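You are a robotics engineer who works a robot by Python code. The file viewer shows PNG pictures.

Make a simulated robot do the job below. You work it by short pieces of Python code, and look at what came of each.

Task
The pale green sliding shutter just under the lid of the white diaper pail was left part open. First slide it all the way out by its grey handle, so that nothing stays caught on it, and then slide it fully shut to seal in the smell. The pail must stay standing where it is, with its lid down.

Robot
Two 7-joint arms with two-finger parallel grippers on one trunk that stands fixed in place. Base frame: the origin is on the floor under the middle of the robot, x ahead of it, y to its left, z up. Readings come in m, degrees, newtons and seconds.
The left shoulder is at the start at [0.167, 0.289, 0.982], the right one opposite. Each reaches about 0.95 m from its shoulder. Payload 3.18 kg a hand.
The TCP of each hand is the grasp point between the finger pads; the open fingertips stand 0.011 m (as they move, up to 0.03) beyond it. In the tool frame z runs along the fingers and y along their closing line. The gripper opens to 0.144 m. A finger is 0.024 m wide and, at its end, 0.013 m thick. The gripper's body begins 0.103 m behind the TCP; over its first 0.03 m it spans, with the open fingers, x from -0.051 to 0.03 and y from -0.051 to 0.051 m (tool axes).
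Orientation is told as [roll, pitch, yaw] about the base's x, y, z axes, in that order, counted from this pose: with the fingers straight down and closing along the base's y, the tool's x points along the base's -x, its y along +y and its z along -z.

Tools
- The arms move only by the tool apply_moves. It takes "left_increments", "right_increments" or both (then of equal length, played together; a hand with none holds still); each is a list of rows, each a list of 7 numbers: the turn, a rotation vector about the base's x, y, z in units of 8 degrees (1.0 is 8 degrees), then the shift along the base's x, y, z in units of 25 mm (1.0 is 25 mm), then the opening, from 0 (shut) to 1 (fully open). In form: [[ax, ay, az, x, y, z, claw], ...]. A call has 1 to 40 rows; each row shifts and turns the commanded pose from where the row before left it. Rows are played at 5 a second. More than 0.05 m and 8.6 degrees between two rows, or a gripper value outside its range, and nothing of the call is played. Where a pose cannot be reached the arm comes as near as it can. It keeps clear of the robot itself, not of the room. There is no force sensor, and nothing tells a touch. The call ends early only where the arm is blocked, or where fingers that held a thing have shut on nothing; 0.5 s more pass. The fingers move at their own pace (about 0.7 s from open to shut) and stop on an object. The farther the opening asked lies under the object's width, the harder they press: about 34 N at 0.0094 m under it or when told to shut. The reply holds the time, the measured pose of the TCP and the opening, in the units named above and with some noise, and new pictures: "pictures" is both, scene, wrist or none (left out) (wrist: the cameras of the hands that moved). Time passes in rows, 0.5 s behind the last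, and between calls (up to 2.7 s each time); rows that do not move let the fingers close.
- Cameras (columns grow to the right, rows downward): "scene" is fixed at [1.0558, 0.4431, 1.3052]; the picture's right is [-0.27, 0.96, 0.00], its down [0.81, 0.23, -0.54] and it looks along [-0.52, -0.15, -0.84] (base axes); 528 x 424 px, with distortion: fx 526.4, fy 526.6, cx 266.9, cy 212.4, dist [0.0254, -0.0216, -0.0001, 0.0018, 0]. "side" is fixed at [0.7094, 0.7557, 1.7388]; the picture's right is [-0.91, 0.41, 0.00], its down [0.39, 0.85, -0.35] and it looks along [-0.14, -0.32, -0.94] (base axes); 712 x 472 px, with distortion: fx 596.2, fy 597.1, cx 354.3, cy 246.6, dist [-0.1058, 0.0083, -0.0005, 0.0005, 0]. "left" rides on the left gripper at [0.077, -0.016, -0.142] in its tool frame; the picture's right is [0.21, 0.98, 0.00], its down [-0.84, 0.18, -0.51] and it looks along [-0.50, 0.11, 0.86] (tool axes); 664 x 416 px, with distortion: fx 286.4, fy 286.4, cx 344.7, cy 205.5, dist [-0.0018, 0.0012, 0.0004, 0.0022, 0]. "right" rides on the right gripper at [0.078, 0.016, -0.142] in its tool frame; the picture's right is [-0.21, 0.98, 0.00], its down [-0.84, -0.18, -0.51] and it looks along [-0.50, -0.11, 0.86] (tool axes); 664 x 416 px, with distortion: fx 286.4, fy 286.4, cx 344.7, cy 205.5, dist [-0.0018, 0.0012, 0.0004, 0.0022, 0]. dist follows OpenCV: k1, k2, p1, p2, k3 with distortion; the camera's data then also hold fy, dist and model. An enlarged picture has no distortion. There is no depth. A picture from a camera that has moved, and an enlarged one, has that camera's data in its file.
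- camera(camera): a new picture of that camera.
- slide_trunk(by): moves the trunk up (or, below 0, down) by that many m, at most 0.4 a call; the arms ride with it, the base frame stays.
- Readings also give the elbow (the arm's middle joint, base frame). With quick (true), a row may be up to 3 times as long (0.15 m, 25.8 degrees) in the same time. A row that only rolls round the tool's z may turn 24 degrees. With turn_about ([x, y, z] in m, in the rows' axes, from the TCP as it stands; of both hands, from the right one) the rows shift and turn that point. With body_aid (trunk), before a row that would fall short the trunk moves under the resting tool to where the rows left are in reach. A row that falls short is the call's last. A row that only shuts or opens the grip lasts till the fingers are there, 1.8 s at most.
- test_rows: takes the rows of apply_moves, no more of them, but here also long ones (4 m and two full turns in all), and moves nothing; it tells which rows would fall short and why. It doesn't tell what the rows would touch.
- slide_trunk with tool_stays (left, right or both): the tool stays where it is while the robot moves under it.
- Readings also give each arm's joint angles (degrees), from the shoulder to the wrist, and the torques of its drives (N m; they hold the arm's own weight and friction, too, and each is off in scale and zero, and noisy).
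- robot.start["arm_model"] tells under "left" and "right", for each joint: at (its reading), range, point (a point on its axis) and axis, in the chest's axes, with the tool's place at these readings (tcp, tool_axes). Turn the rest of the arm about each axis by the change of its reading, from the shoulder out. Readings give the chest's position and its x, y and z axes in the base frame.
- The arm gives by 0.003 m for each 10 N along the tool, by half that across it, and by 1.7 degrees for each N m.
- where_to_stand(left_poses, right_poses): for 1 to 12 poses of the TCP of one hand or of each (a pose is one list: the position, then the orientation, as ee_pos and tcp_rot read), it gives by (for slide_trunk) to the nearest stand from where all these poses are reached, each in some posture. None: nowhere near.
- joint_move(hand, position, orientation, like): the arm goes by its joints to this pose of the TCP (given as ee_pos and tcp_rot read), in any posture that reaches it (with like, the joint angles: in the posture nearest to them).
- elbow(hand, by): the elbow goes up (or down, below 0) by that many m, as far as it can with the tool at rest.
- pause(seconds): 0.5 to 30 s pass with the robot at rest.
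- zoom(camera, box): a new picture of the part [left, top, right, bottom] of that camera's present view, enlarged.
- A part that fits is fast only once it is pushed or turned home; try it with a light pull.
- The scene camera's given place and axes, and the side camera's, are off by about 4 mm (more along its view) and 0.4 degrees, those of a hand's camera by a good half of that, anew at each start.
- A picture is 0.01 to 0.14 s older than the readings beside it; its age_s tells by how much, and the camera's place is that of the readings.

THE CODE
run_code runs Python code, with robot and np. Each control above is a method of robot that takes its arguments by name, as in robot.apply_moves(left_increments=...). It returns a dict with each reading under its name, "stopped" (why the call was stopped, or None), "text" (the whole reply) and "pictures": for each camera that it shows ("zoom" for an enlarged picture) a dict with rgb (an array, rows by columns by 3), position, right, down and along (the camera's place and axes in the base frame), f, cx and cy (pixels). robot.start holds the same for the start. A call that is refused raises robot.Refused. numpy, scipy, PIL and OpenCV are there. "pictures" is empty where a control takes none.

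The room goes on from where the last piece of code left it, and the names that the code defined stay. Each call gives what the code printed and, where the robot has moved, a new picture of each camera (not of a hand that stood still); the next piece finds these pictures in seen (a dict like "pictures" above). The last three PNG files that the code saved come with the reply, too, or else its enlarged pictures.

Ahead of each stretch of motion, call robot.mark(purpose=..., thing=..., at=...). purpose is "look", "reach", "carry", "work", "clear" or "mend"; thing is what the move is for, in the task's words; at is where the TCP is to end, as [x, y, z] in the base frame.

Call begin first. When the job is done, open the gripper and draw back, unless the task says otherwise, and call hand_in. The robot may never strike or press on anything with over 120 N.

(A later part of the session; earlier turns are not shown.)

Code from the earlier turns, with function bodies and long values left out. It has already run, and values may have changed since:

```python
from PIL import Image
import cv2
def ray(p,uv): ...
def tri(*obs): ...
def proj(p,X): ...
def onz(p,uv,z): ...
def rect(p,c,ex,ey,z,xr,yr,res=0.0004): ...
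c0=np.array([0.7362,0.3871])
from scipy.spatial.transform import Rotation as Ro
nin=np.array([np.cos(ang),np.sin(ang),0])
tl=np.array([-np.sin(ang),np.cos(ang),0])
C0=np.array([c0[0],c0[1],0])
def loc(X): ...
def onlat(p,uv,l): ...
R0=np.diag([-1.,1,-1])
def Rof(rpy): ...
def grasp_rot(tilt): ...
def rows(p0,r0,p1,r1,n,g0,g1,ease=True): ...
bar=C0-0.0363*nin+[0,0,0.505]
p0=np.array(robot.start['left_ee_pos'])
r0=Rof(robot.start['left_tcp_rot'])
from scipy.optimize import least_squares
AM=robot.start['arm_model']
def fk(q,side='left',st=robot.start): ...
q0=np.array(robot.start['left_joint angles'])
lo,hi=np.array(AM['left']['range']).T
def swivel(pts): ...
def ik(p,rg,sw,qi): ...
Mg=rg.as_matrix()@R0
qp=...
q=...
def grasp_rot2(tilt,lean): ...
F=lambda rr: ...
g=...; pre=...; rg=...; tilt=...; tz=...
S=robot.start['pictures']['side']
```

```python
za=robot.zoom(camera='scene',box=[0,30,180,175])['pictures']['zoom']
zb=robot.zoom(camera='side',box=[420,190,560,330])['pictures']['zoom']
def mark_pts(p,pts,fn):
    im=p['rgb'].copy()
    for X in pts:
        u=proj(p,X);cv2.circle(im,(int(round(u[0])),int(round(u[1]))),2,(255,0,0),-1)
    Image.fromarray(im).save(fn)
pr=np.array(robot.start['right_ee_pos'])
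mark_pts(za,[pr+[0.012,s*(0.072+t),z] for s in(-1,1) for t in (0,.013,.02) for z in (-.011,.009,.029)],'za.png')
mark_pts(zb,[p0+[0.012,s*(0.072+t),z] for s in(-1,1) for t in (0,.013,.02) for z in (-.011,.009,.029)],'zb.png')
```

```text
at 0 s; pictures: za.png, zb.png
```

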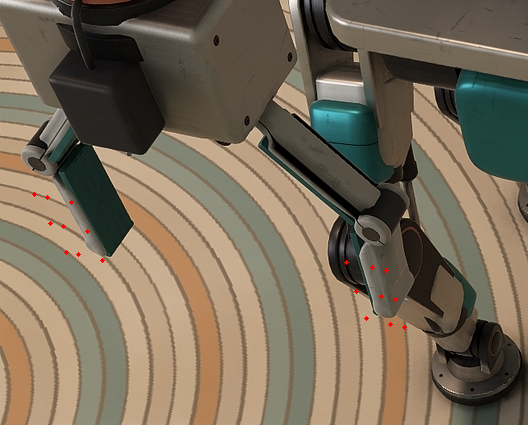

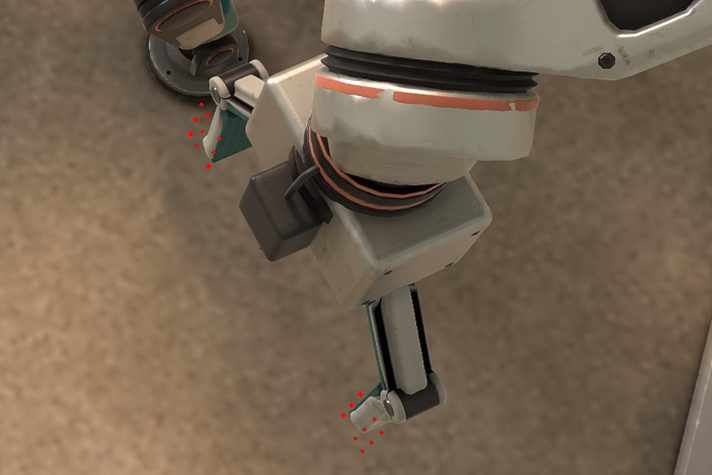

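```python
BS=[200,255,420,424];BD=[150,215,370,420]
ref_s=robot.zoom(camera='scene',box=BS)['pictures']['zoom'];ref_d=robot.zoom(camera='side',box=[130,270,350,472])['pictures']['zoom']
rg=grasp_rot2(40,25);Mg=rg.as_matrix()@R0;tz=Mg[:,2]
g=bar-0.012*tz;pre=g-0.06*tz
robot.mark(purpose='reach',thing="grey handle of the shutter",at=list(map(float,pre)))
r=robot.apply_moves(left_increments=F(rows(p0,r0,pre,rg,15,1,.28)),pictures='both')
print(r['text'])
```

```text
time: 3.8
left_ee_pos: [0.6585, 0.3533, 0.5534]
left_tcp_rot: [42.8, -18.8, -61.4]
left_gripper_width: 0.0411
left_joint angles: [45.8, 50.5, -39.8, 119.7, 26.8, -79.9, 24.4]
left_joint torques: [11.94, 7.81, 7.03, 5.6, -0.98, 0.34, -0.15]
left_elbow: [0.2348, 0.555, 0.7439]
right_ee_pos: [0.6159, 0.0396, 0.7377]
right_tcp_rot: [-0.1, 0.0, 0.0]
right_gripper_width: 0.1443
right_joint angles: [127.7, 4.6, -92.5, 85.5, -120.9, 106.6, -133.0]
right_joint torques: [22.04, 1.12, 11.74, -0.27, -0.08, 0.2, 0.16]
right_elbow: [0.5283, -0.2861, 0.9984]
left joints allow a turn about the tool's z of: [250.0, -170.0]
trunk travel left (down, up): [-0.074, 0.296]
chest position: [0.1506, 0.0003, 0.9942]
chest axes: [[0.8209, 0.0, -0.5711], [0.0, 1.0, 0.0], [0.5711, 0.0, 0.8209]]
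at 4 s; pictures: scene, left, side, 022_zoom.png, 023_zoom.png
```

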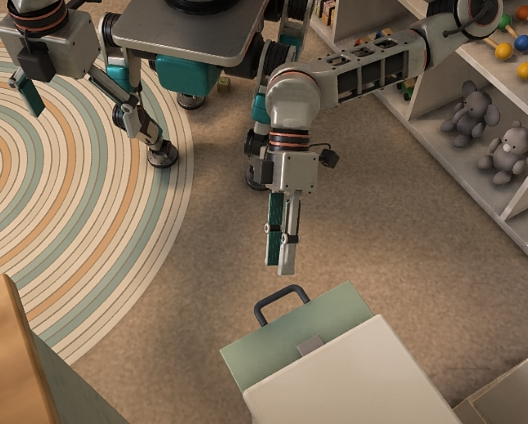

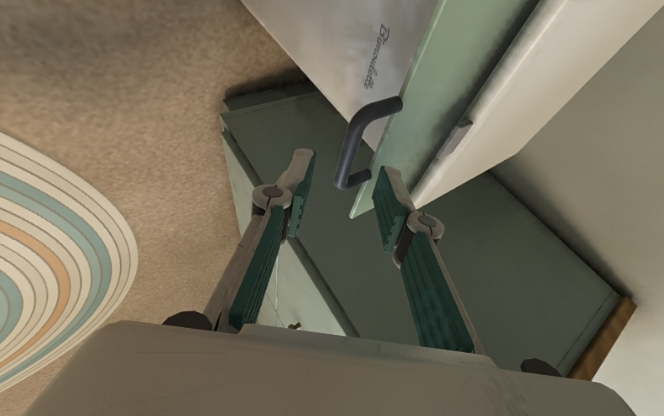

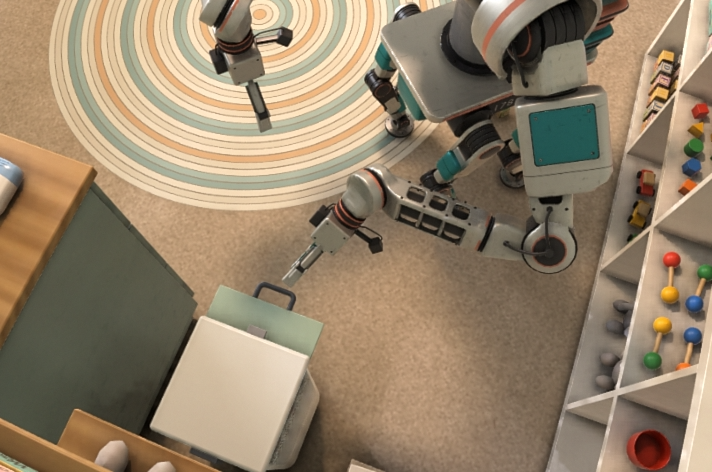

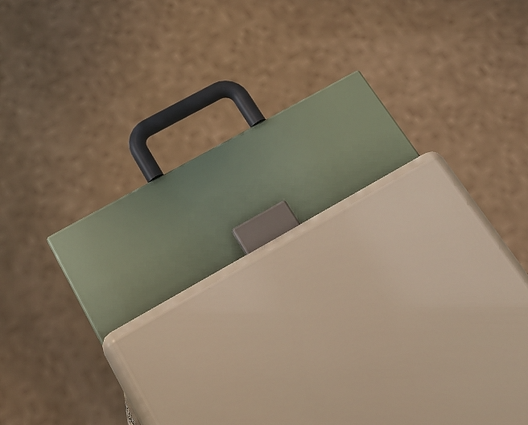

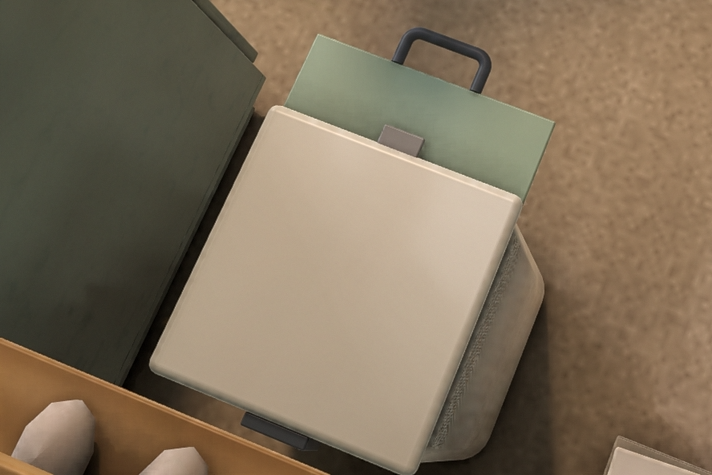

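```python
zc=robot.zoom(camera='left',box=[270,70,510,230])['pictures']['zoom']
W=lambda a,l,z:C0+a*nin+l*tl+[0,0,z]
pts=[W(-.0363,l,.505) for l in np.linspace(-.03,.03,7)]+[W(a,s*.04,.505) for s in(-1,1) for a in(-.0012,-.012,-.024)]+[W(-.0012,l,.508) for l in np.linspace(-.121,.06,8)]+[W(.06,s*.02,.531) for s in(-1,1)]
tcp=np.array(r['left_ee_pos']);Mn=Rof(r['left_tcp_rot']).as_matrix()@R0
pts+=[tcp+Mn@[x,s*.0205,.029] for s in(-1,1) for x in (-.012,.012)]
mark_pts(zc,pts,'zc.png');Image.fromarray(zc['rgb']).save('zc0.png')
```

```text
at 4 s; pictures: zc.png, zc0.png
```

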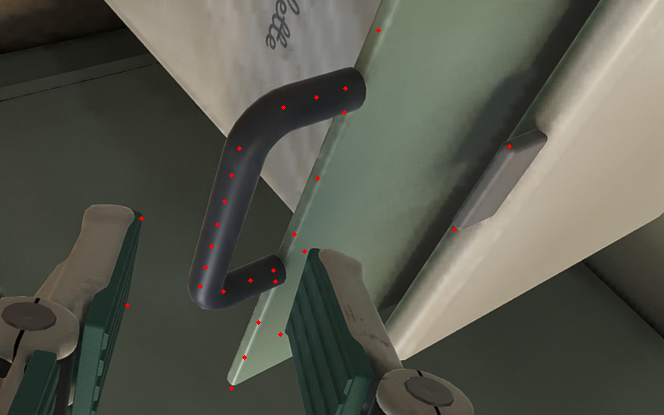

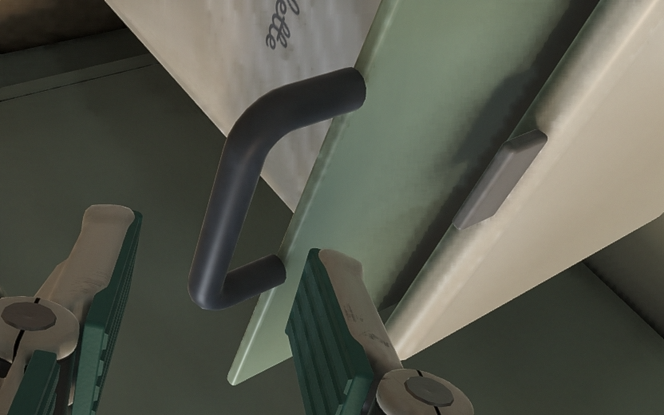

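```python
g=bar-0.015*tz+0.0008*Mg[:,1]
robot.mark(purpose='reach',thing="grey handle of the shutter",at=list(map(float,g)))
rr=rows(pre,rg,g,rg,6,.28,.18)+[[0,0,0,0,0,0,.18],[0,0,0,0,0,0,0]]
r=robot.apply_moves(left_increments=F(rr),pictures='none')
print(r['text']);cmd=g.copy();rgrasp=r
def snap():
    return (robot.zoom(camera='scene',box=BS)['pictures']['zoom'],robot.zoom(camera='side',box=[130,270,350,472])['pictures']['zoom'],robot.zoom(camera='left',box=[270,70,510,230])['pictures']['zoom'])
s1=snap()
```

```text
time: 6.2
left_ee_pos: [0.7014, 0.3615, 0.5158]
left_tcp_rot: [42.8, -19.0, -61.5]
left_gripper_width: 0.0121
left_joint angles: [49.8, 46.3, -42.0, 107.9, 23.5, -70.9, 19.2]
left_joint torques: [11.72, 7.09, 6.54, 5.2, -0.59, 0.17, -0.25]
left_elbow: [0.2593, 0.5347, 0.7298]
right_ee_pos: [0.6159, 0.0395, 0.7375]
right_tcp_rot: [-0.1, 0.0, 0.0]
right_gripper_width: 0.1443
right_joint angles: [127.6, 4.6, -92.5, 85.5, -120.9, 106.6, -133.0]
right_joint torques: [22.44, 0.94, 11.49, -0.18, -0.08, 0.19, 0.16]
right_elbow: [0.532, -0.2854, 0.9997]
left joints allow a turn about the tool's z of: [250.0, -160.0]
trunk travel left (down, up): [-0.074, 0.296]
chest position: [0.1505, 0.0003, 0.9943]
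chest axes: [[0.821, 0.0, -0.5709], [0.0, 1.0, 0.0001], [0.5709, 0.0, 0.821]]
at 6 s; pictures: scene, left, side, 028_zoom.png, 029_zoom.png, 030_zoom.png
```

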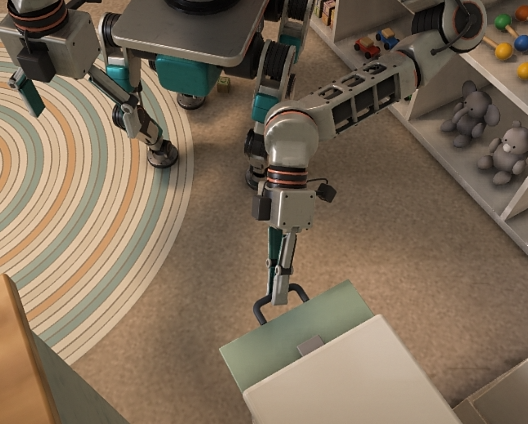

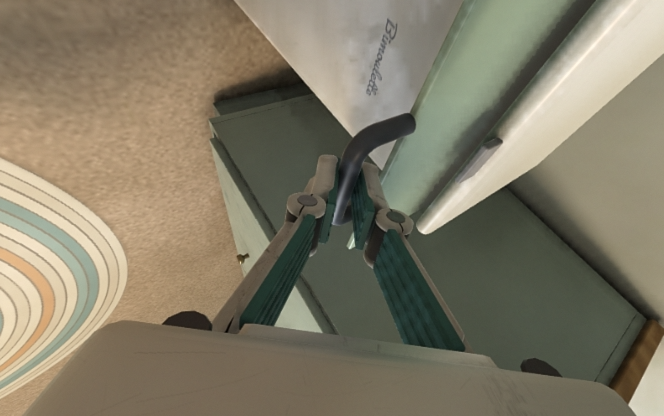

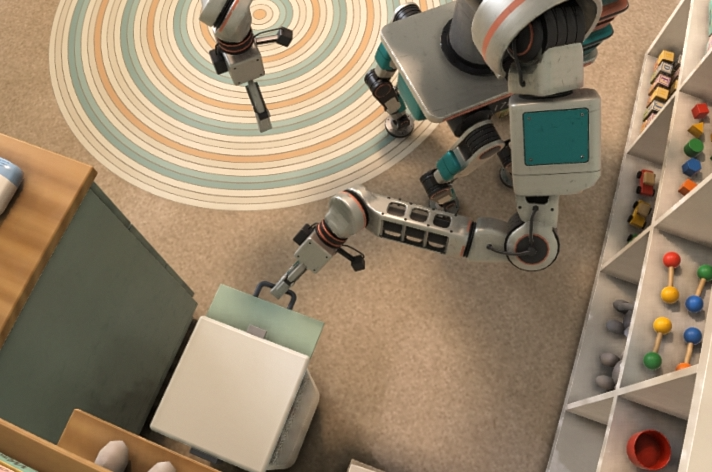

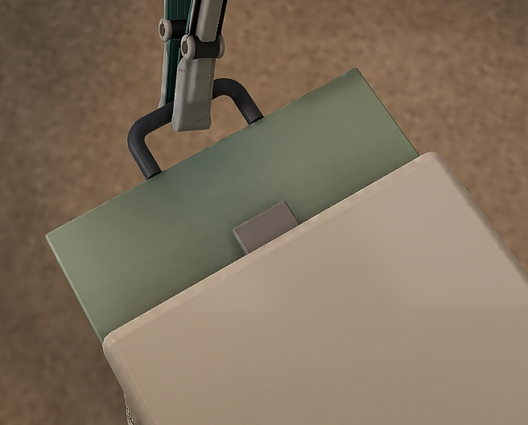

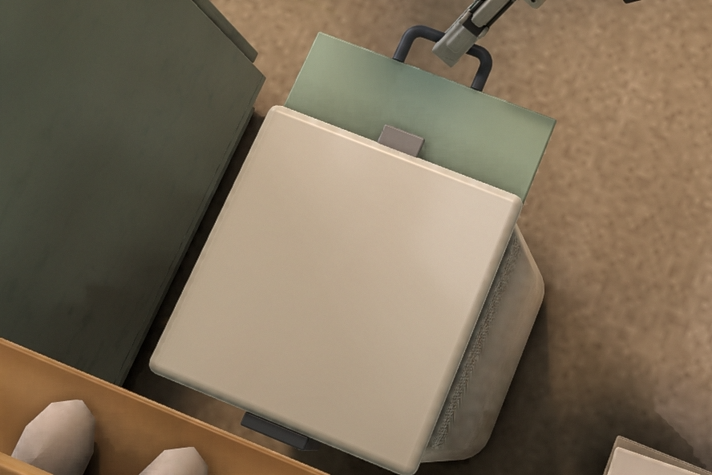

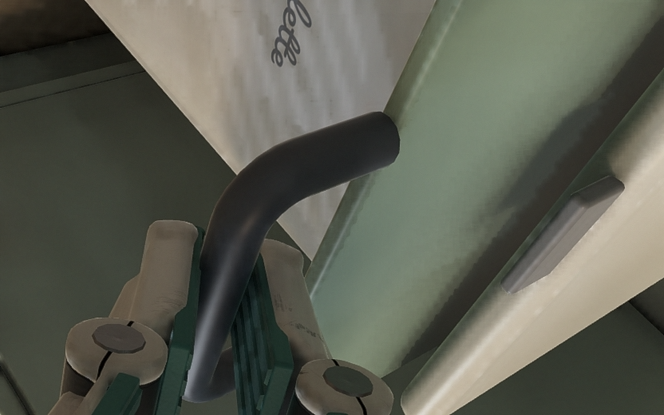

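```python
from scipy.ndimage import gaussian_filter1d as gf
BS2=[150,190,440,424];BD2=[140,215,400,472]
def edge(p,z,lr,ar,sign):
    res=0.0002
    im=rect(p,c0,tl,nin,z,lr,ar,res).astype(float).mean(1)
    gq=(im[:,1]-im[:,0])/(im[:,1]+im[:,0]+1)
    d=gf(gq,4,order=1)*sign
    return ar[0]+res*np.argmax(d)
def force(r):
    X,R,pts,axs=fk(r['left_joint angles'],'left',r)
    J=np.array([np.cross(a,X-p) for p,a in zip(pts,axs)])
    f=np.linalg.lstsq(J,np.array(r['left_joint torques'])-rgrasp['left_joint torques'],rcond=None)[0]
    return np.round([f@nin,f@tl,f[2]],1)
def measure(r,e=None):
    a=robot.zoom(camera='scene',box=BS2)['pictures']['zoom']
    d=loc(np.array(r['left_ee_pos']))-loc(g)
    if e is None: e=d[0]
    sh=[edge(a,.508,lr,(e-.025,e+.02),1) for lr in((-.11,-.06),(.06,.11))]
    ld=[edge(a,.533,lr,(.055,.10),-1) for lr in((-.10,-.04),(.04,.10))]
    print('t',r['time'],'cmd',round((cmd-g)@nin,4),'tcp',d,'shutter',np.round(sh,4),'lid',np.round(ld,4),'out',round(np.mean(ld)-np.mean(sh),4),'F',force(r),'w',r['left_gripper_width'],r['stopped'])
    return np.mean(sh),np.mean(ld),a
sh0,ld0,a=measure(r)
def slide(d,n):
    global cmd
    r=robot.apply_moves(left_increments=F(rows(cmd,rg,cmd+d*nin,rg,n,0,0,n>3)),pictures='none');cmd=cmd+d*nin
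    return r
robot.mark(purpose='work',thing="slide the shutter all the way out by its grey handle",at=list(map(float,g-0.015*nin)))
r=slide(-0.015,2);sh,ld,a=measure(r)
Image.fromarray(a['rgb']).save('a.png')
```

```text
t 6.2 cmd 0.0 tcp [ 0.0017  0.0003 -0.0001] shutter [-0.0041 -0.0035] lid [0.0762 0.0766] out 0.0802 F [0. 0. 0.] w 0.0121 None
t 7.1 cmd -0.015 tcp [-0.0151  0.0002 -0.0011] shutter [-0.0189 -0.0185] lid [0.0762 0.0766] out 0.0951 F [-2.4  3.3  2.4] w 0.0121 None
at 7 s; pictures: scene, left, side, a.png
```

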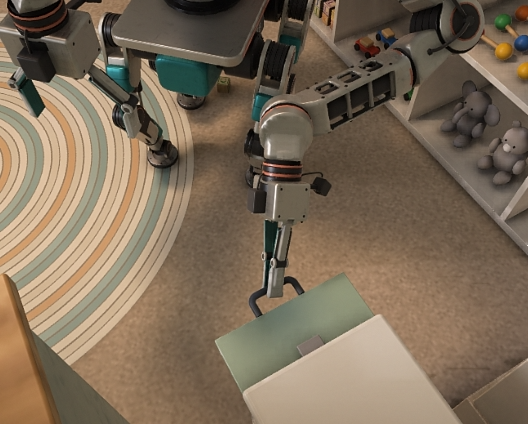

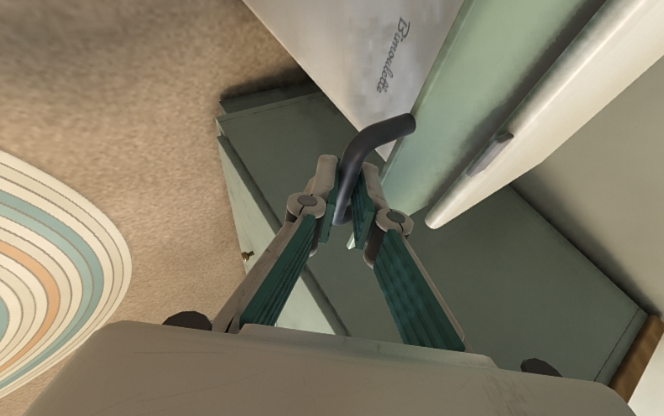

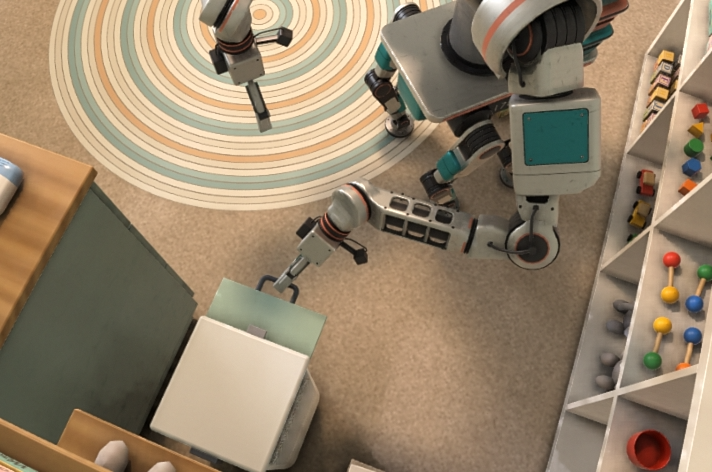

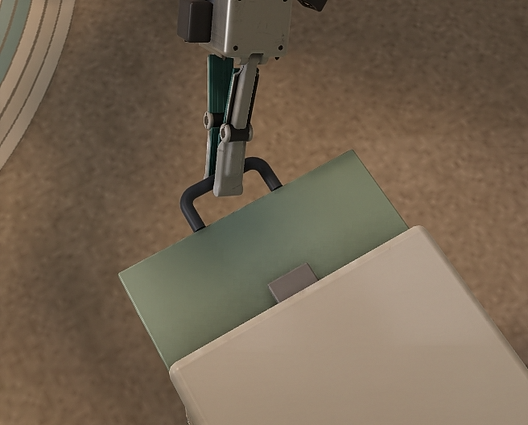

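```python
prev=ld-sh
for i in range(11):
    robot.mark(purpose='work',thing="slide the shutter all the way out by its grey handle",at=list(map(float,cmd-0.012*nin)))
    r=slide(-0.012,2);sh,ld,a=measure(r)
    out=ld-sh
    if r['stopped'] or abs(ld-ld0)>0.0009 or out-prev<0.009: break
    prev=out
Image.fromarray(a['rgb']).save('a.png');print(r['text'])
```

```text
t 8.0 cmd -0.027 tcp [-0.0262  0.0013 -0.0002] shutter [-0.0314 -0.0308] lid [0.0764 0.0766] out 0.1076 F [-2.3  3.   2.4] w 0.0121 None
t 9.1 cmd -0.039 tcp [-0.0386  0.0006  0.0007] shutter [-0.0436 -0.0432] lid [0.0762 0.0768] out 0.1199 F [-3.   1.6  2.1] w 0.0121 None
t 10.0 cmd -0.051 tcp [-0.0497  0.0003 -0.0009] shutter [-0.0547 -0.0543] lid [0.0762 0.0766] out 0.1309 F [-3.9 -0.1  0.3] w 0.0121 None
t 10.9 cmd -0.063 tcp [-0.0627 -0.     -0.001 ] shutter [-0.0657 -0.0655] lid [0.0762 0.0766] out 0.142 F [-4.4  0.4  2.1] w 0.0121 None
t 11.9 cmd -0.075 tcp [-0.0734  0.0008  0.0002] shutter [-0.078  -0.0778] lid [0.0764 0.0766] out 0.1544 F [-5.   1.5  3.4] w 0.0121 None
t 12.8 cmd -0.087 tcp [-0.0856  0.0003 -0.0003] shutter [-0.0898 -0.0896] lid [0.0762 0.0766] out 0.1661 F [-4.9 -0.8  2.1] w 0.0121 None
t 13.6 cmd -0.099 tcp [-0.0986  0.0002  0.0014] shutter [-0.102  -0.1018] lid [0.0764 0.0766] out 0.1784 F [-6.3 -0.4  3.3] w 0.0121 None
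t 14.5 cmd -0.111 tcp [-0.1107  0.     -0.0004] shutter [-0.1135 -0.1133] lid [0.0762 0.0768] out 0.1899 F [-6.9 -0.1  2.9] w 0.0121 None
t 15.4 cmd -0.123 tcp [-0.119  -0.0001 -0.0008] shutter [-0.122 -0.122] lid [0.0744 0.0746] out 0.1965 F [-13.7   0.6   5. ] w 0.0121 None
time: 15.4
left_ee_pos: [0.6165, 0.2756, 0.5151]
left_tcp_rot: [43.1, -18.7, -61.2]
left_gripper_width: 0.0121
left_joint angles: [41.0, 39.5, -45.0, 120.7, 15.1, -87.3, 29.4]
left_joint torques: [8.74, 1.41, 2.41, 10.1, 0.07, 1.21, -0.33]
left_elbow: [0.2198, 0.5029, 0.6884]
right_ee_pos: [0.6162, 0.0398, 0.7374]
right_tcp_rot: [-0.1, 0.0, 0.0]
right_gripper_width: 0.1437
right_joint angles: [127.9, 4.6, -92.4, 85.6, -120.9, 106.7, -133.0]
right_joint torques: [22.95, 1.34, 11.75, 0.2, -0.12, 0.27, 0.17]
right_elbow: [0.5311, -0.2851, 0.9959]
left joints allow a turn about the tool's z of: [270.0, -150.0]
trunk travel left (down, up): [-0.074, 0.296]
chest position: [0.1513, 0.0014, 0.9936]
chest axes: [[0.8192, -0.0002, -0.5735], [0.0, 1.0, -0.0003], [0.5735, 0.0003, 0.8192]]
at 15 s; pictures: scene, left, side, a.png
```

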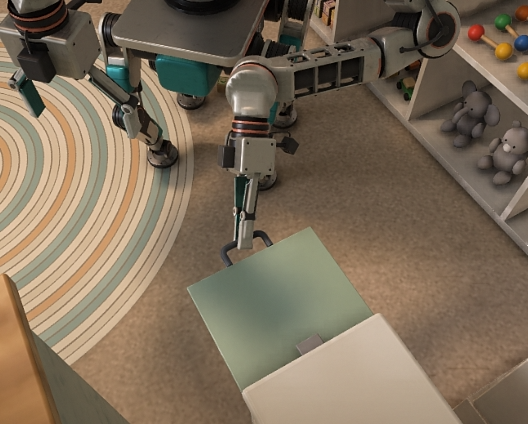

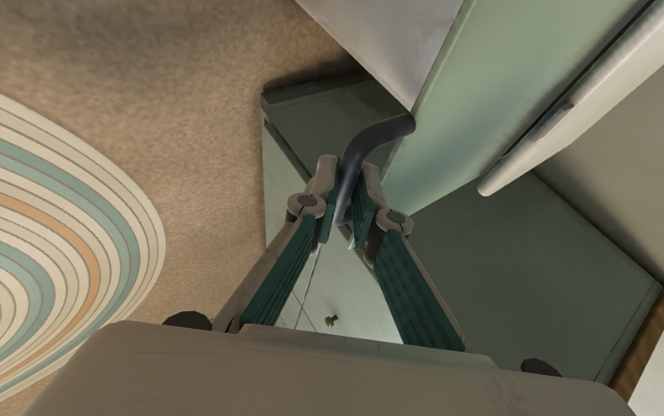

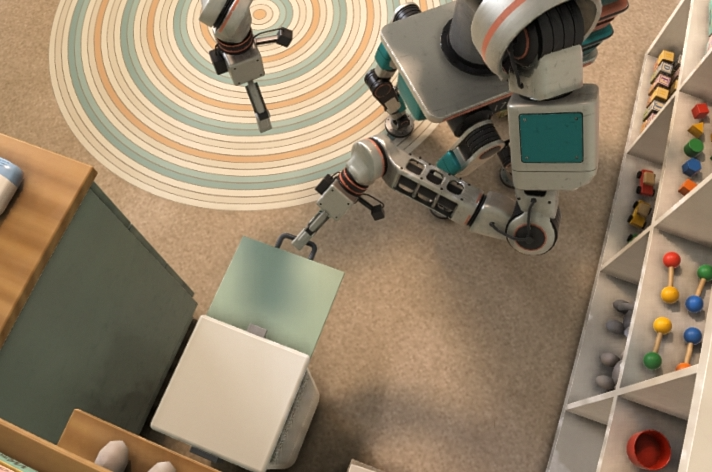

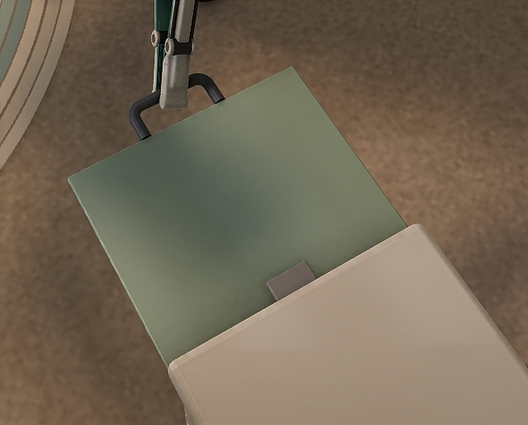

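```python
robot.mark(purpose='work',thing="slide the shutter all the way out by its grey handle",at=list(map(float,cmd-0.003*nin)))
r=slide(-0.003,1);sh,ld,a=measure(r)
zd=robot.zoom(camera='side',box=[130,270,350,472])['pictures']['zoom']
A=ref_d['rgb'].mean(2);B=zd['rgb'].mean(2);B*=A.mean()/B.mean()
Image.fromarray(np.clip(np.dstack([A,B,B]),0,255).astype('u1')).save('diff.png')
print(robot.test_rows(left_increments=F(rows(cmd,rg,g+0.085*nin,rg,16,0,0)))['text'])
```

```text
t 16.0 cmd -0.126 tcp [-0.1205  0.0002 -0.0022] shutter [-0.1233 -0.1235] lid [0.0728 0.0728] out 0.1962 F [-14.9   1.7   6.9] w 0.0121 None
every row is in reach
at 16 s; pictures: scene, side, diff.png
```

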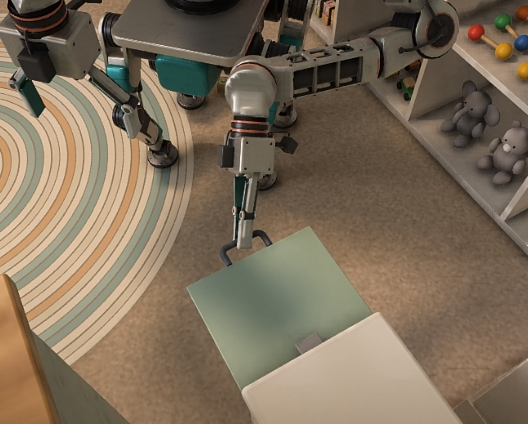

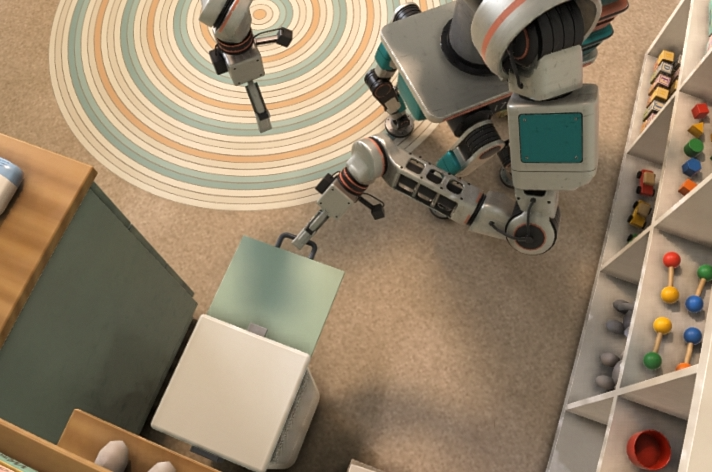

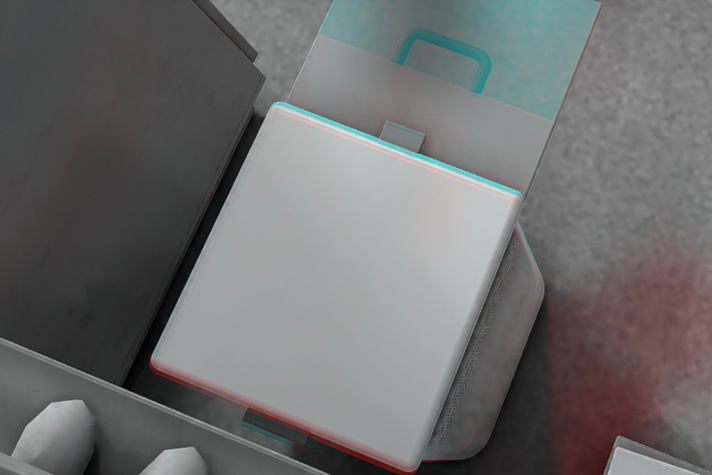

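```python
robot.mark(purpose='work',thing="slide the shutter fully shut by its grey handle",at=list(map(float,g+0.068*nin)))
r=slide(0.068-(cmd-g)@nin,18);sh,ld,a=measure(r)
print(r['text'])
s2=snap()
```

```text
t 20.2 cmd 0.068 tcp [ 0.0676 -0.0007 -0.0002] shutter [0.0622 0.0626] lid [0.076  0.0758] out 0.0135 F [ 3.7 -2.1  4.5] w 0.0121 None
time: 20.2
left_ee_pos: [0.7486, 0.4075, 0.5157]
left_tcp_rot: [42.8, -19.3, -61.4]
left_gripper_width: 0.0121
left_joint angles: [55.8, 47.9, -42.5, 98.2, 27.9, -61.8, 11.9]
left_joint torques: [16.62, 8.53, 9.25, 6.02, -1.21, 0.86, -0.34]
left_elbow: [0.2807, 0.5459, 0.7492]
right_ee_pos: [0.616, 0.0397, 0.7379]
right_tcp_rot: [-0.1, 0.0, 0.0]
right_gripper_width: 0.1437
right_joint angles: [127.8, 4.6, -92.5, 85.6, -120.9, 106.7, -133.0]
right_joint torques: [22.37, 1.02, 11.6, -0.24, -0.07, 0.17, 0.2]
right_elbow: [0.5319, -0.2857, 1.0014]
left joints allow a turn about the tool's z of: [250.0, -180.0]
trunk travel left (down, up): [-0.074, 0.296]
chest position: [0.1501, -0.0001, 0.994]
chest axes: [[0.8202, -0.0001, -0.5721], [0.0, 1.0, -0.0001], [0.5721, 0.0001, 0.8202]]
at 20 s; pictures: scene, left, side, 062_zoom.png, 063_zoom.png, 064_zoom.png
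```

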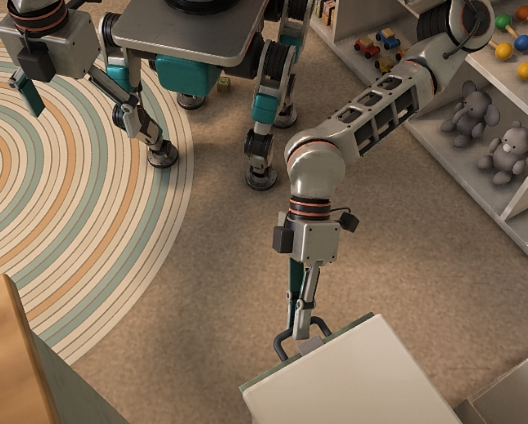

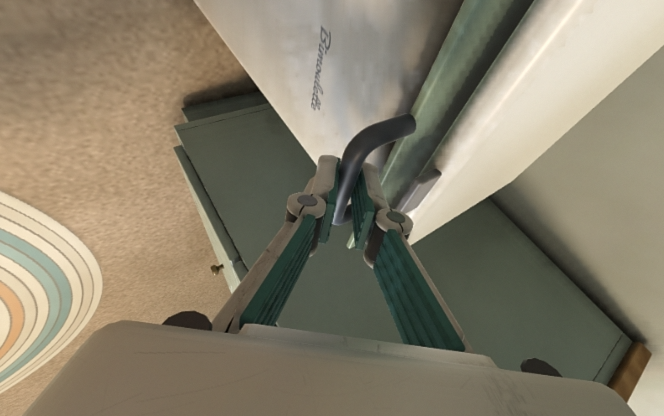

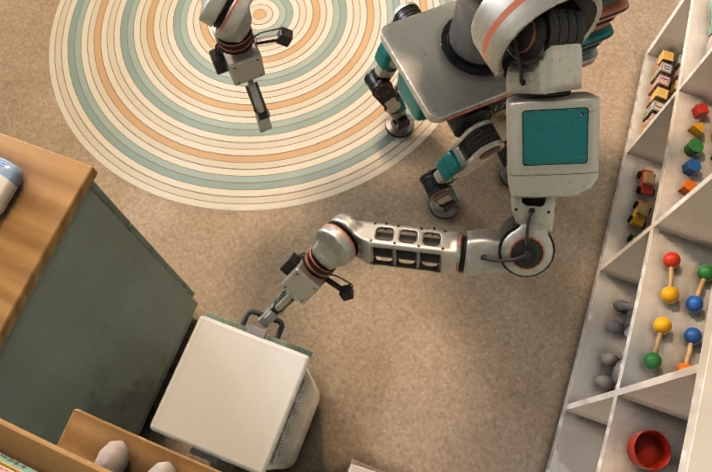

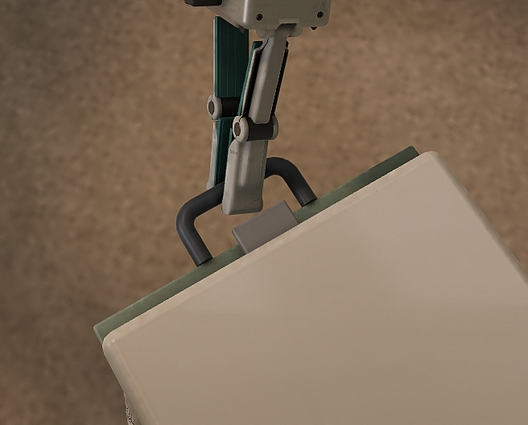

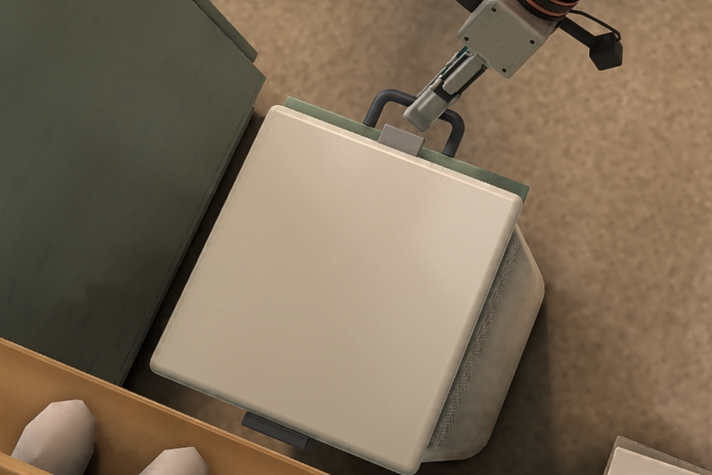

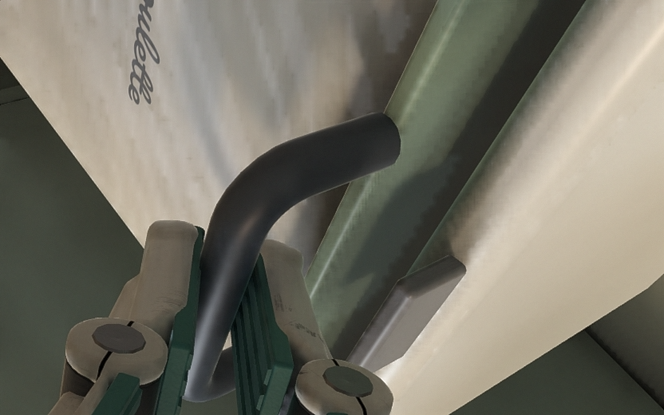

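```python
def ledge(p,z,lr,ar,sign,ch):
    res=0.0002
    im=rect(p,c0,tl,nin,z,lr,ar,res).astype(float).mean(1)
    d=gf(im[:,ch],4,order=1)*sign
    return ar[0]+res*np.argmax(d)
def measure2(r):
    a=robot.zoom(camera='scene',box=BS)['pictures']['zoom']
    d=loc(np.array(r['left_ee_pos']))-loc(g)
    hb=ledge(a,.505,(-.030,-.022),(.005,.055),-1,0)
    ld=np.mean([ledge(a,.533,lr,(.06,.10),1,2) for lr in((-.10,-.055),(.055,.10))])
    print('t',r['time'],'cmd',round((cmd-g)@nin,4),'tcp',d,'bar',round(hb,4),'lid',round(ld,4),'bar-to-lid',round(ld-hb,4),'F',force(r),r['left_gripper_width'],r['stopped'])
    return hb,ld
measure2(r)
robot.mark(purpose='work',thing="slide the shutter fully shut by its grey handle",at=list(map(float,cmd+0.014*nin)))
r=slide(0.014,4);measure2(r)
s3=snap()
```

```text
t 20.2 cmd 0.068 tcp [ 0.0676 -0.0007 -0.0002] bar 0.0212 lid 0.0769 bar-to-lid 0.0557 F [ 3.7 -2.1  4.5] 0.0121 None
t 21.4 cmd 0.082 tcp [ 0.0811 -0.0002 -0.0001] bar 0.0344 lid 0.0769 bar-to-lid 0.0425 F [ 6.  -1.8  2. ] 0.0121 None
at 21 s; pictures: scene, left, side, 069_zoom.png, 070_zoom.png, 071_zoom.png
```

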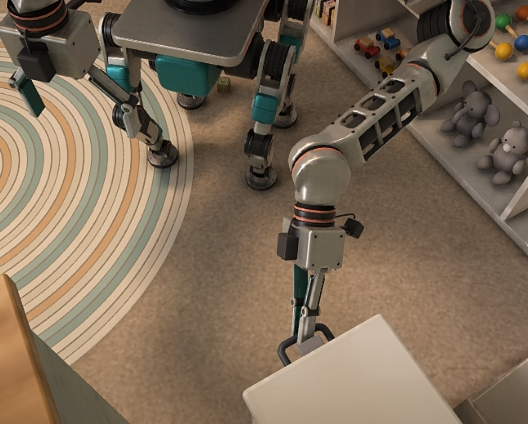

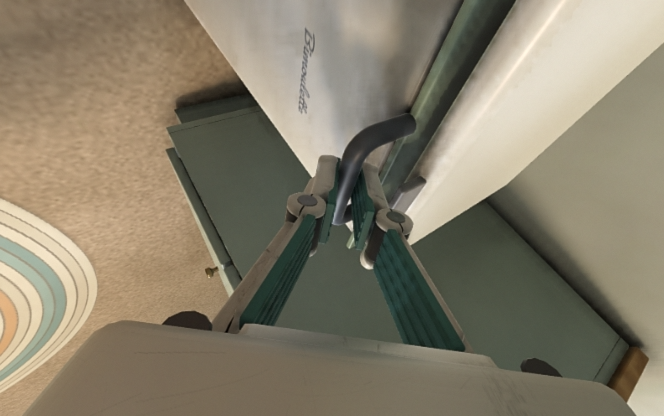

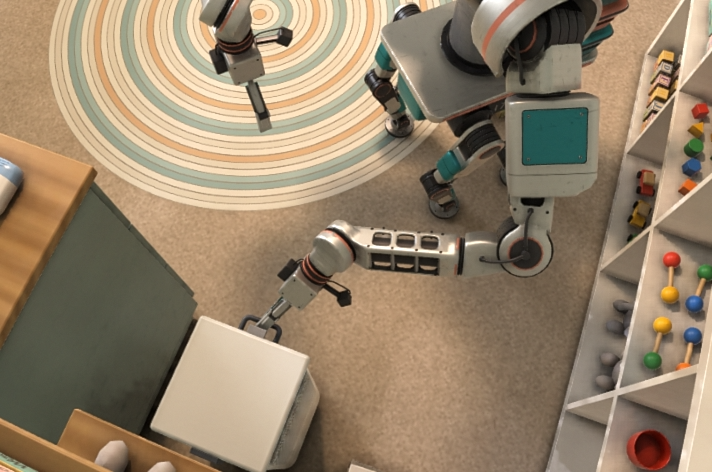

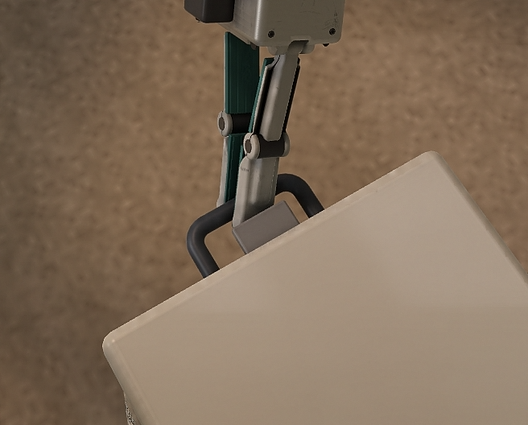

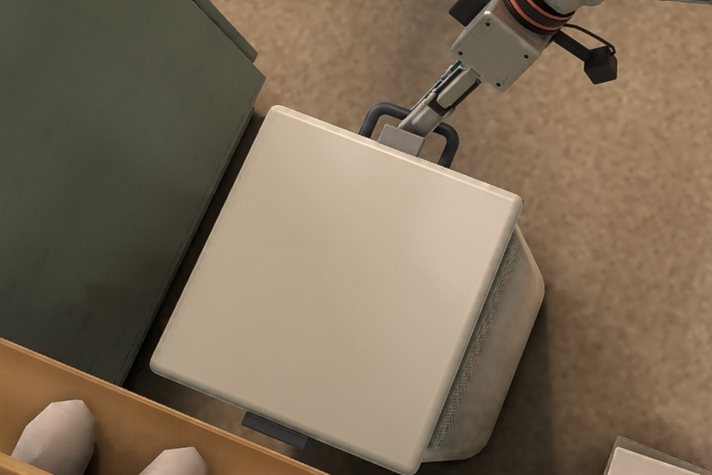

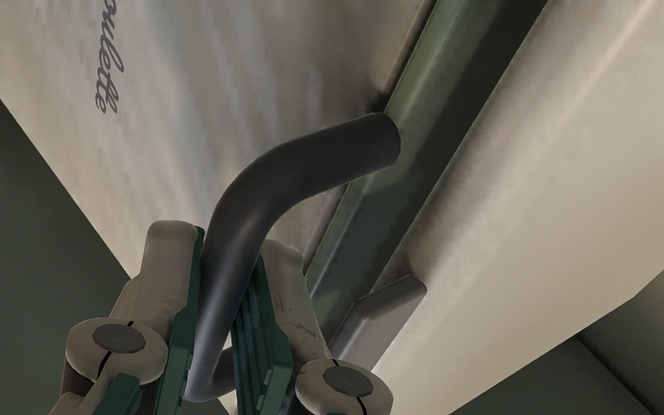

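```python
robot.mark(purpose='work',thing="slide the shutter fully shut by its grey handle",at=list(map(float,cmd+0.004*nin)))
r=slide(0.004,2);measure2(r)
zt=robot.zoom(camera='left',box=[350,140,450,240])['pictures']['zoom']
zu=robot.zoom(camera='side',box=[220,295,320,365])['pictures']['zoom']
zv=robot.zoom(camera='right',box=[540,100,664,260])['pictures']['zoom']
for n,z in (('zt',zt),('zu',zu),('zv',zv)): Image.fromarray((255*(z['rgb']/255.)**.7).astype('u1')).save(n+'.png')
```

```text
t 22.0 cmd 0.086 tcp [ 0.0819 -0.0002 -0.0002] bar 0.0364 lid 0.077 bar-to-lid 0.0406 F [11.6 -2.5  1.6] 0.0121 None
at 22 s; pictures: scene, side, zt.png, zu.png, zv.png
```

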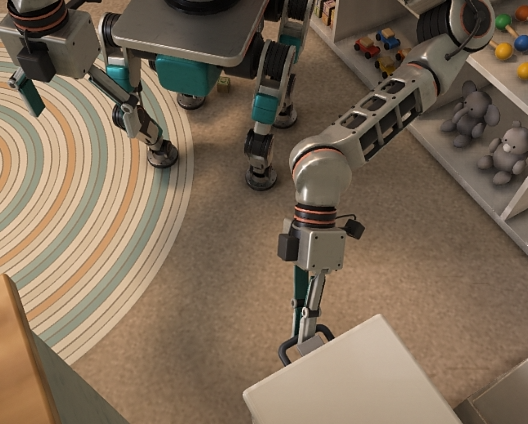

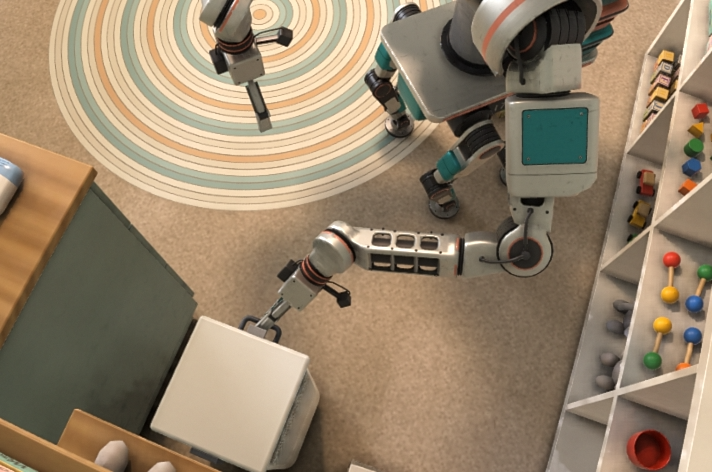

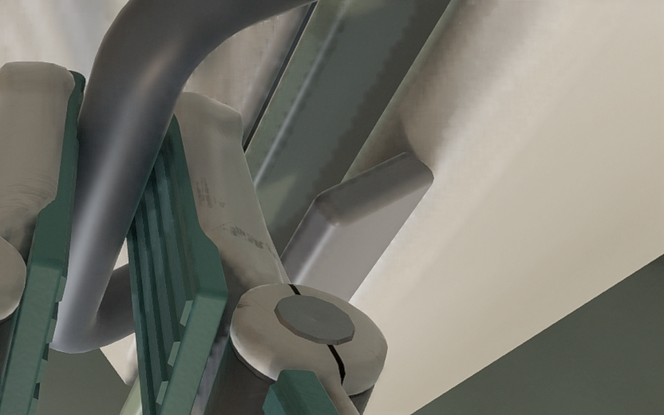

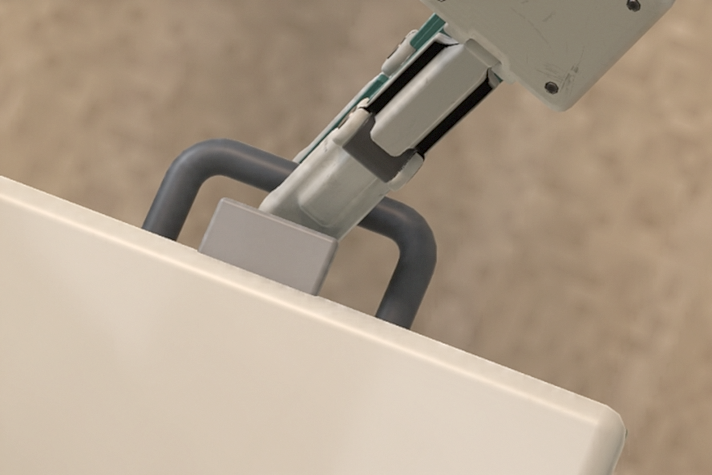

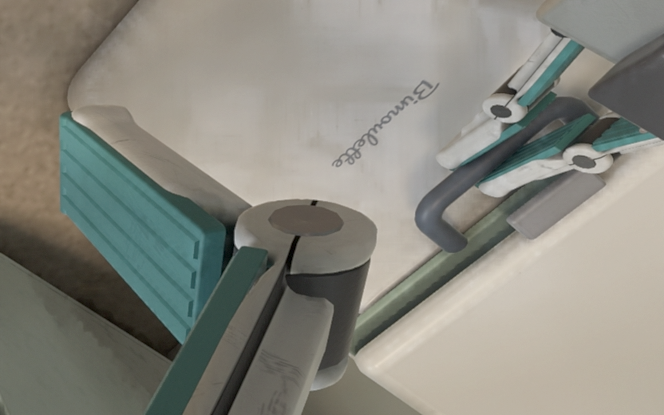

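```python
tcp=np.array(r['left_ee_pos']);Mn=Rof(r['left_tcp_rot']).as_matrix()@R0
T=lambda X:Mn.T@(X-tcp)
for uv in ((316,198),(333,220),(410,152),(433,178)):
    X=onlat(zt,uv,.02);print('tab',uv,loc(X),T(X))
def ontoolx(p,uv,x):
    o,d=ray(p,uv);return o+d*(x-(o-tcp)@Mn[:,0])/(d@Mn[:,0])
for uv in ((241,118),(246,165),(288,280),(385,350)):
    print('finger',uv,T(ontoolx(zt,uv,.012)))
for uv in ((78,150),(163,145)): print('bar sil',T(onlat(zt,uv,.01)))
zw=robot.zoom(camera='left',box=[380,0,560,140])['pictures']['zoom']
zx=robot.zoom(camera='side',box=[280,335,335,380])['pictures']['zoom']
zy=robot.zoom(camera='side',box=[240,430,295,472])['pictures']['zoom']
for n,z in (('zw',zw),('zx',zx),('zy',zy)): Image.fromarray((255*(z['rgb']/255.)**.7).astype('u1')).save(n+'.png')
measure2(r)
```

```text
tab (316, 198) [0.0599 0.02   0.5296] [ 0.014   0.0262 -0.0025]
tab (333, 220) [0.0597 0.02   0.5335] [ 0.0126  0.0285 -0.0053]
tab (410, 152) [0.0779 0.02   0.5297] [0.0188 0.04   0.0079]
tab (433, 178) [0.0777 0.02   0.5346] [0.0171 0.0431 0.0044]
finger (241, 118) [0.012  0.0195 0.0253]
finger (246, 165) [0.012  0.0184 0.0082]
finger (288, 280) [ 0.012   0.0202 -0.0224]
finger (385, 350) [ 0.012   0.0296 -0.0341]
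bar sil [ 0.0088 -0.005   0.0095]
bar sil [0.0104 0.0071 0.0132]
t 22.0 cmd 0.086 tcp [ 0.0819 -0.0002 -0.0002] bar 0.0364 lid 0.077 bar-to-lid 0.0406 F [11.6 -2.5  1.6] 0.0121 None
at 22 s; pictures: zw.png, zx.png, zy.png
```

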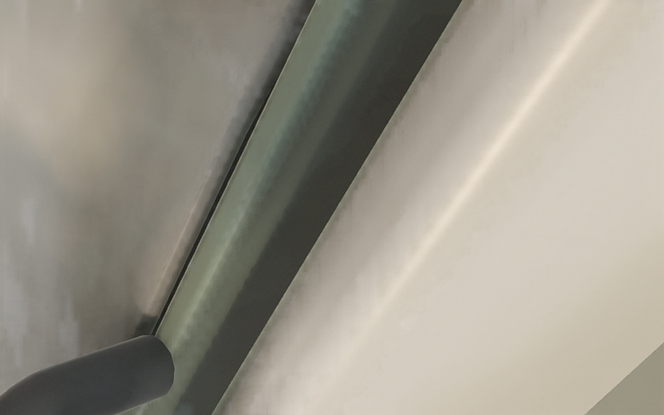

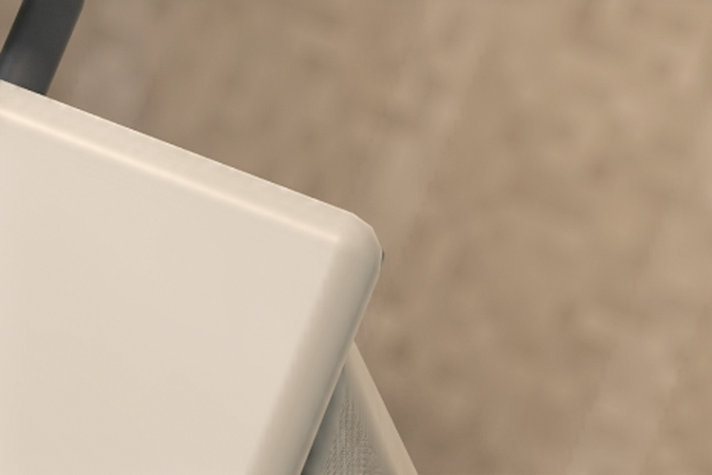

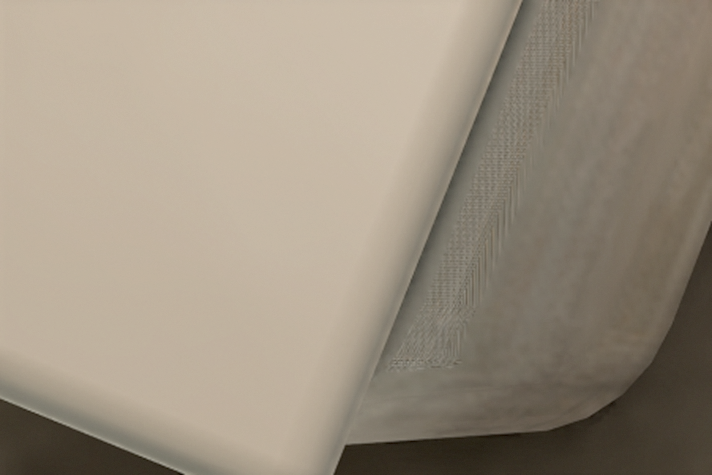

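```python
c1=cmd-0.003*nin;c2=c1-0.14*tz
robot.mark(purpose='clear',thing="grey handle of the shutter",at=list(map(float,c2)))
rr=rows(cmd,rg,c1,rg,1,.13,.13)+[[0,0,0,0,0,0,.13]]*2
back=rows(c1,rg,c2,rg,10,.13,.13)
for row,o in zip(back,[.13,.13,.13,.13,.13,.25,.5,.75,1,1]): row[6]=o
r=robot.apply_moves(left_increments=F(rr+back),pictures='none');cmd=c2
print(r['text']);measure2(r)
zd=robot.zoom(camera='side',box=[130,270,350,472])['pictures']['zoom']
A=ref_d['rgb'].mean(2);B=zd['rgb'].mean(2);B*=A.mean()/B.mean()
Image.fromarray(np.clip(np.dstack([A,B,B]),0,255).astype('u1')).save('diff.png')
ze=robot.zoom(camera='left',box=[260,0,520,190])['pictures']['zoom'];Image.fromarray(ze['rgb']).save('ze.png')
zf=robot.zoom(camera='right',box=[540,120,664,270])['pictures']['zoom'];Image.fromarray(zf['rgb']).save('zf.png')
```

```text
time: 25.1
left_ee_pos: [0.6599, 0.4029, 0.6131]
left_tcp_rot: [42.9, -19.0, -61.4]
left_gripper_width: 0.1442
left_joint angles: [48.4, 62.7, -37.0, 125.0, 36.9, -77.8, 25.0]
left_joint torques: [10.87, 11.09, 8.55, 4.44, -0.82, 0.16, -0.06]
left_elbow: [0.2361, 0.6067, 0.8097]
right_ee_pos: [0.6159, 0.0396, 0.7377]
right_tcp_rot: [-0.1, 0.0, 0.0]
right_gripper_width: 0.1436
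right_joint angles: [127.7, 4.6, -92.5, 85.5, -120.9, 106.6, -133.0]
right_joint torques: [22.95, 0.84, 11.22, -0.09, -0.1, 0.24, 0.2]
right_elbow: [0.5306, -0.2878, 0.9958]
left joints allow a turn about the tool's z of: [220.0, -200.0]
trunk travel left (down, up): [-0.074, 0.296]
chest position: [0.1499, -0.0002, 0.9943]
chest axes: [[0.8208, 0.0, -0.5712], [0.0, 1.0, 0.0], [0.5712, 0.0, 0.8208]]
t 25.1 cmd 0.0014 tcp [0.0018 0.0589 0.0972] bar 0.0362 lid 0.077 bar-to-lid 0.0408 F [-1.   9.5  5.2] 0.1442 None
at 25 s; pictures: scene, left, side, diff.png, ze.png, zf.png
```

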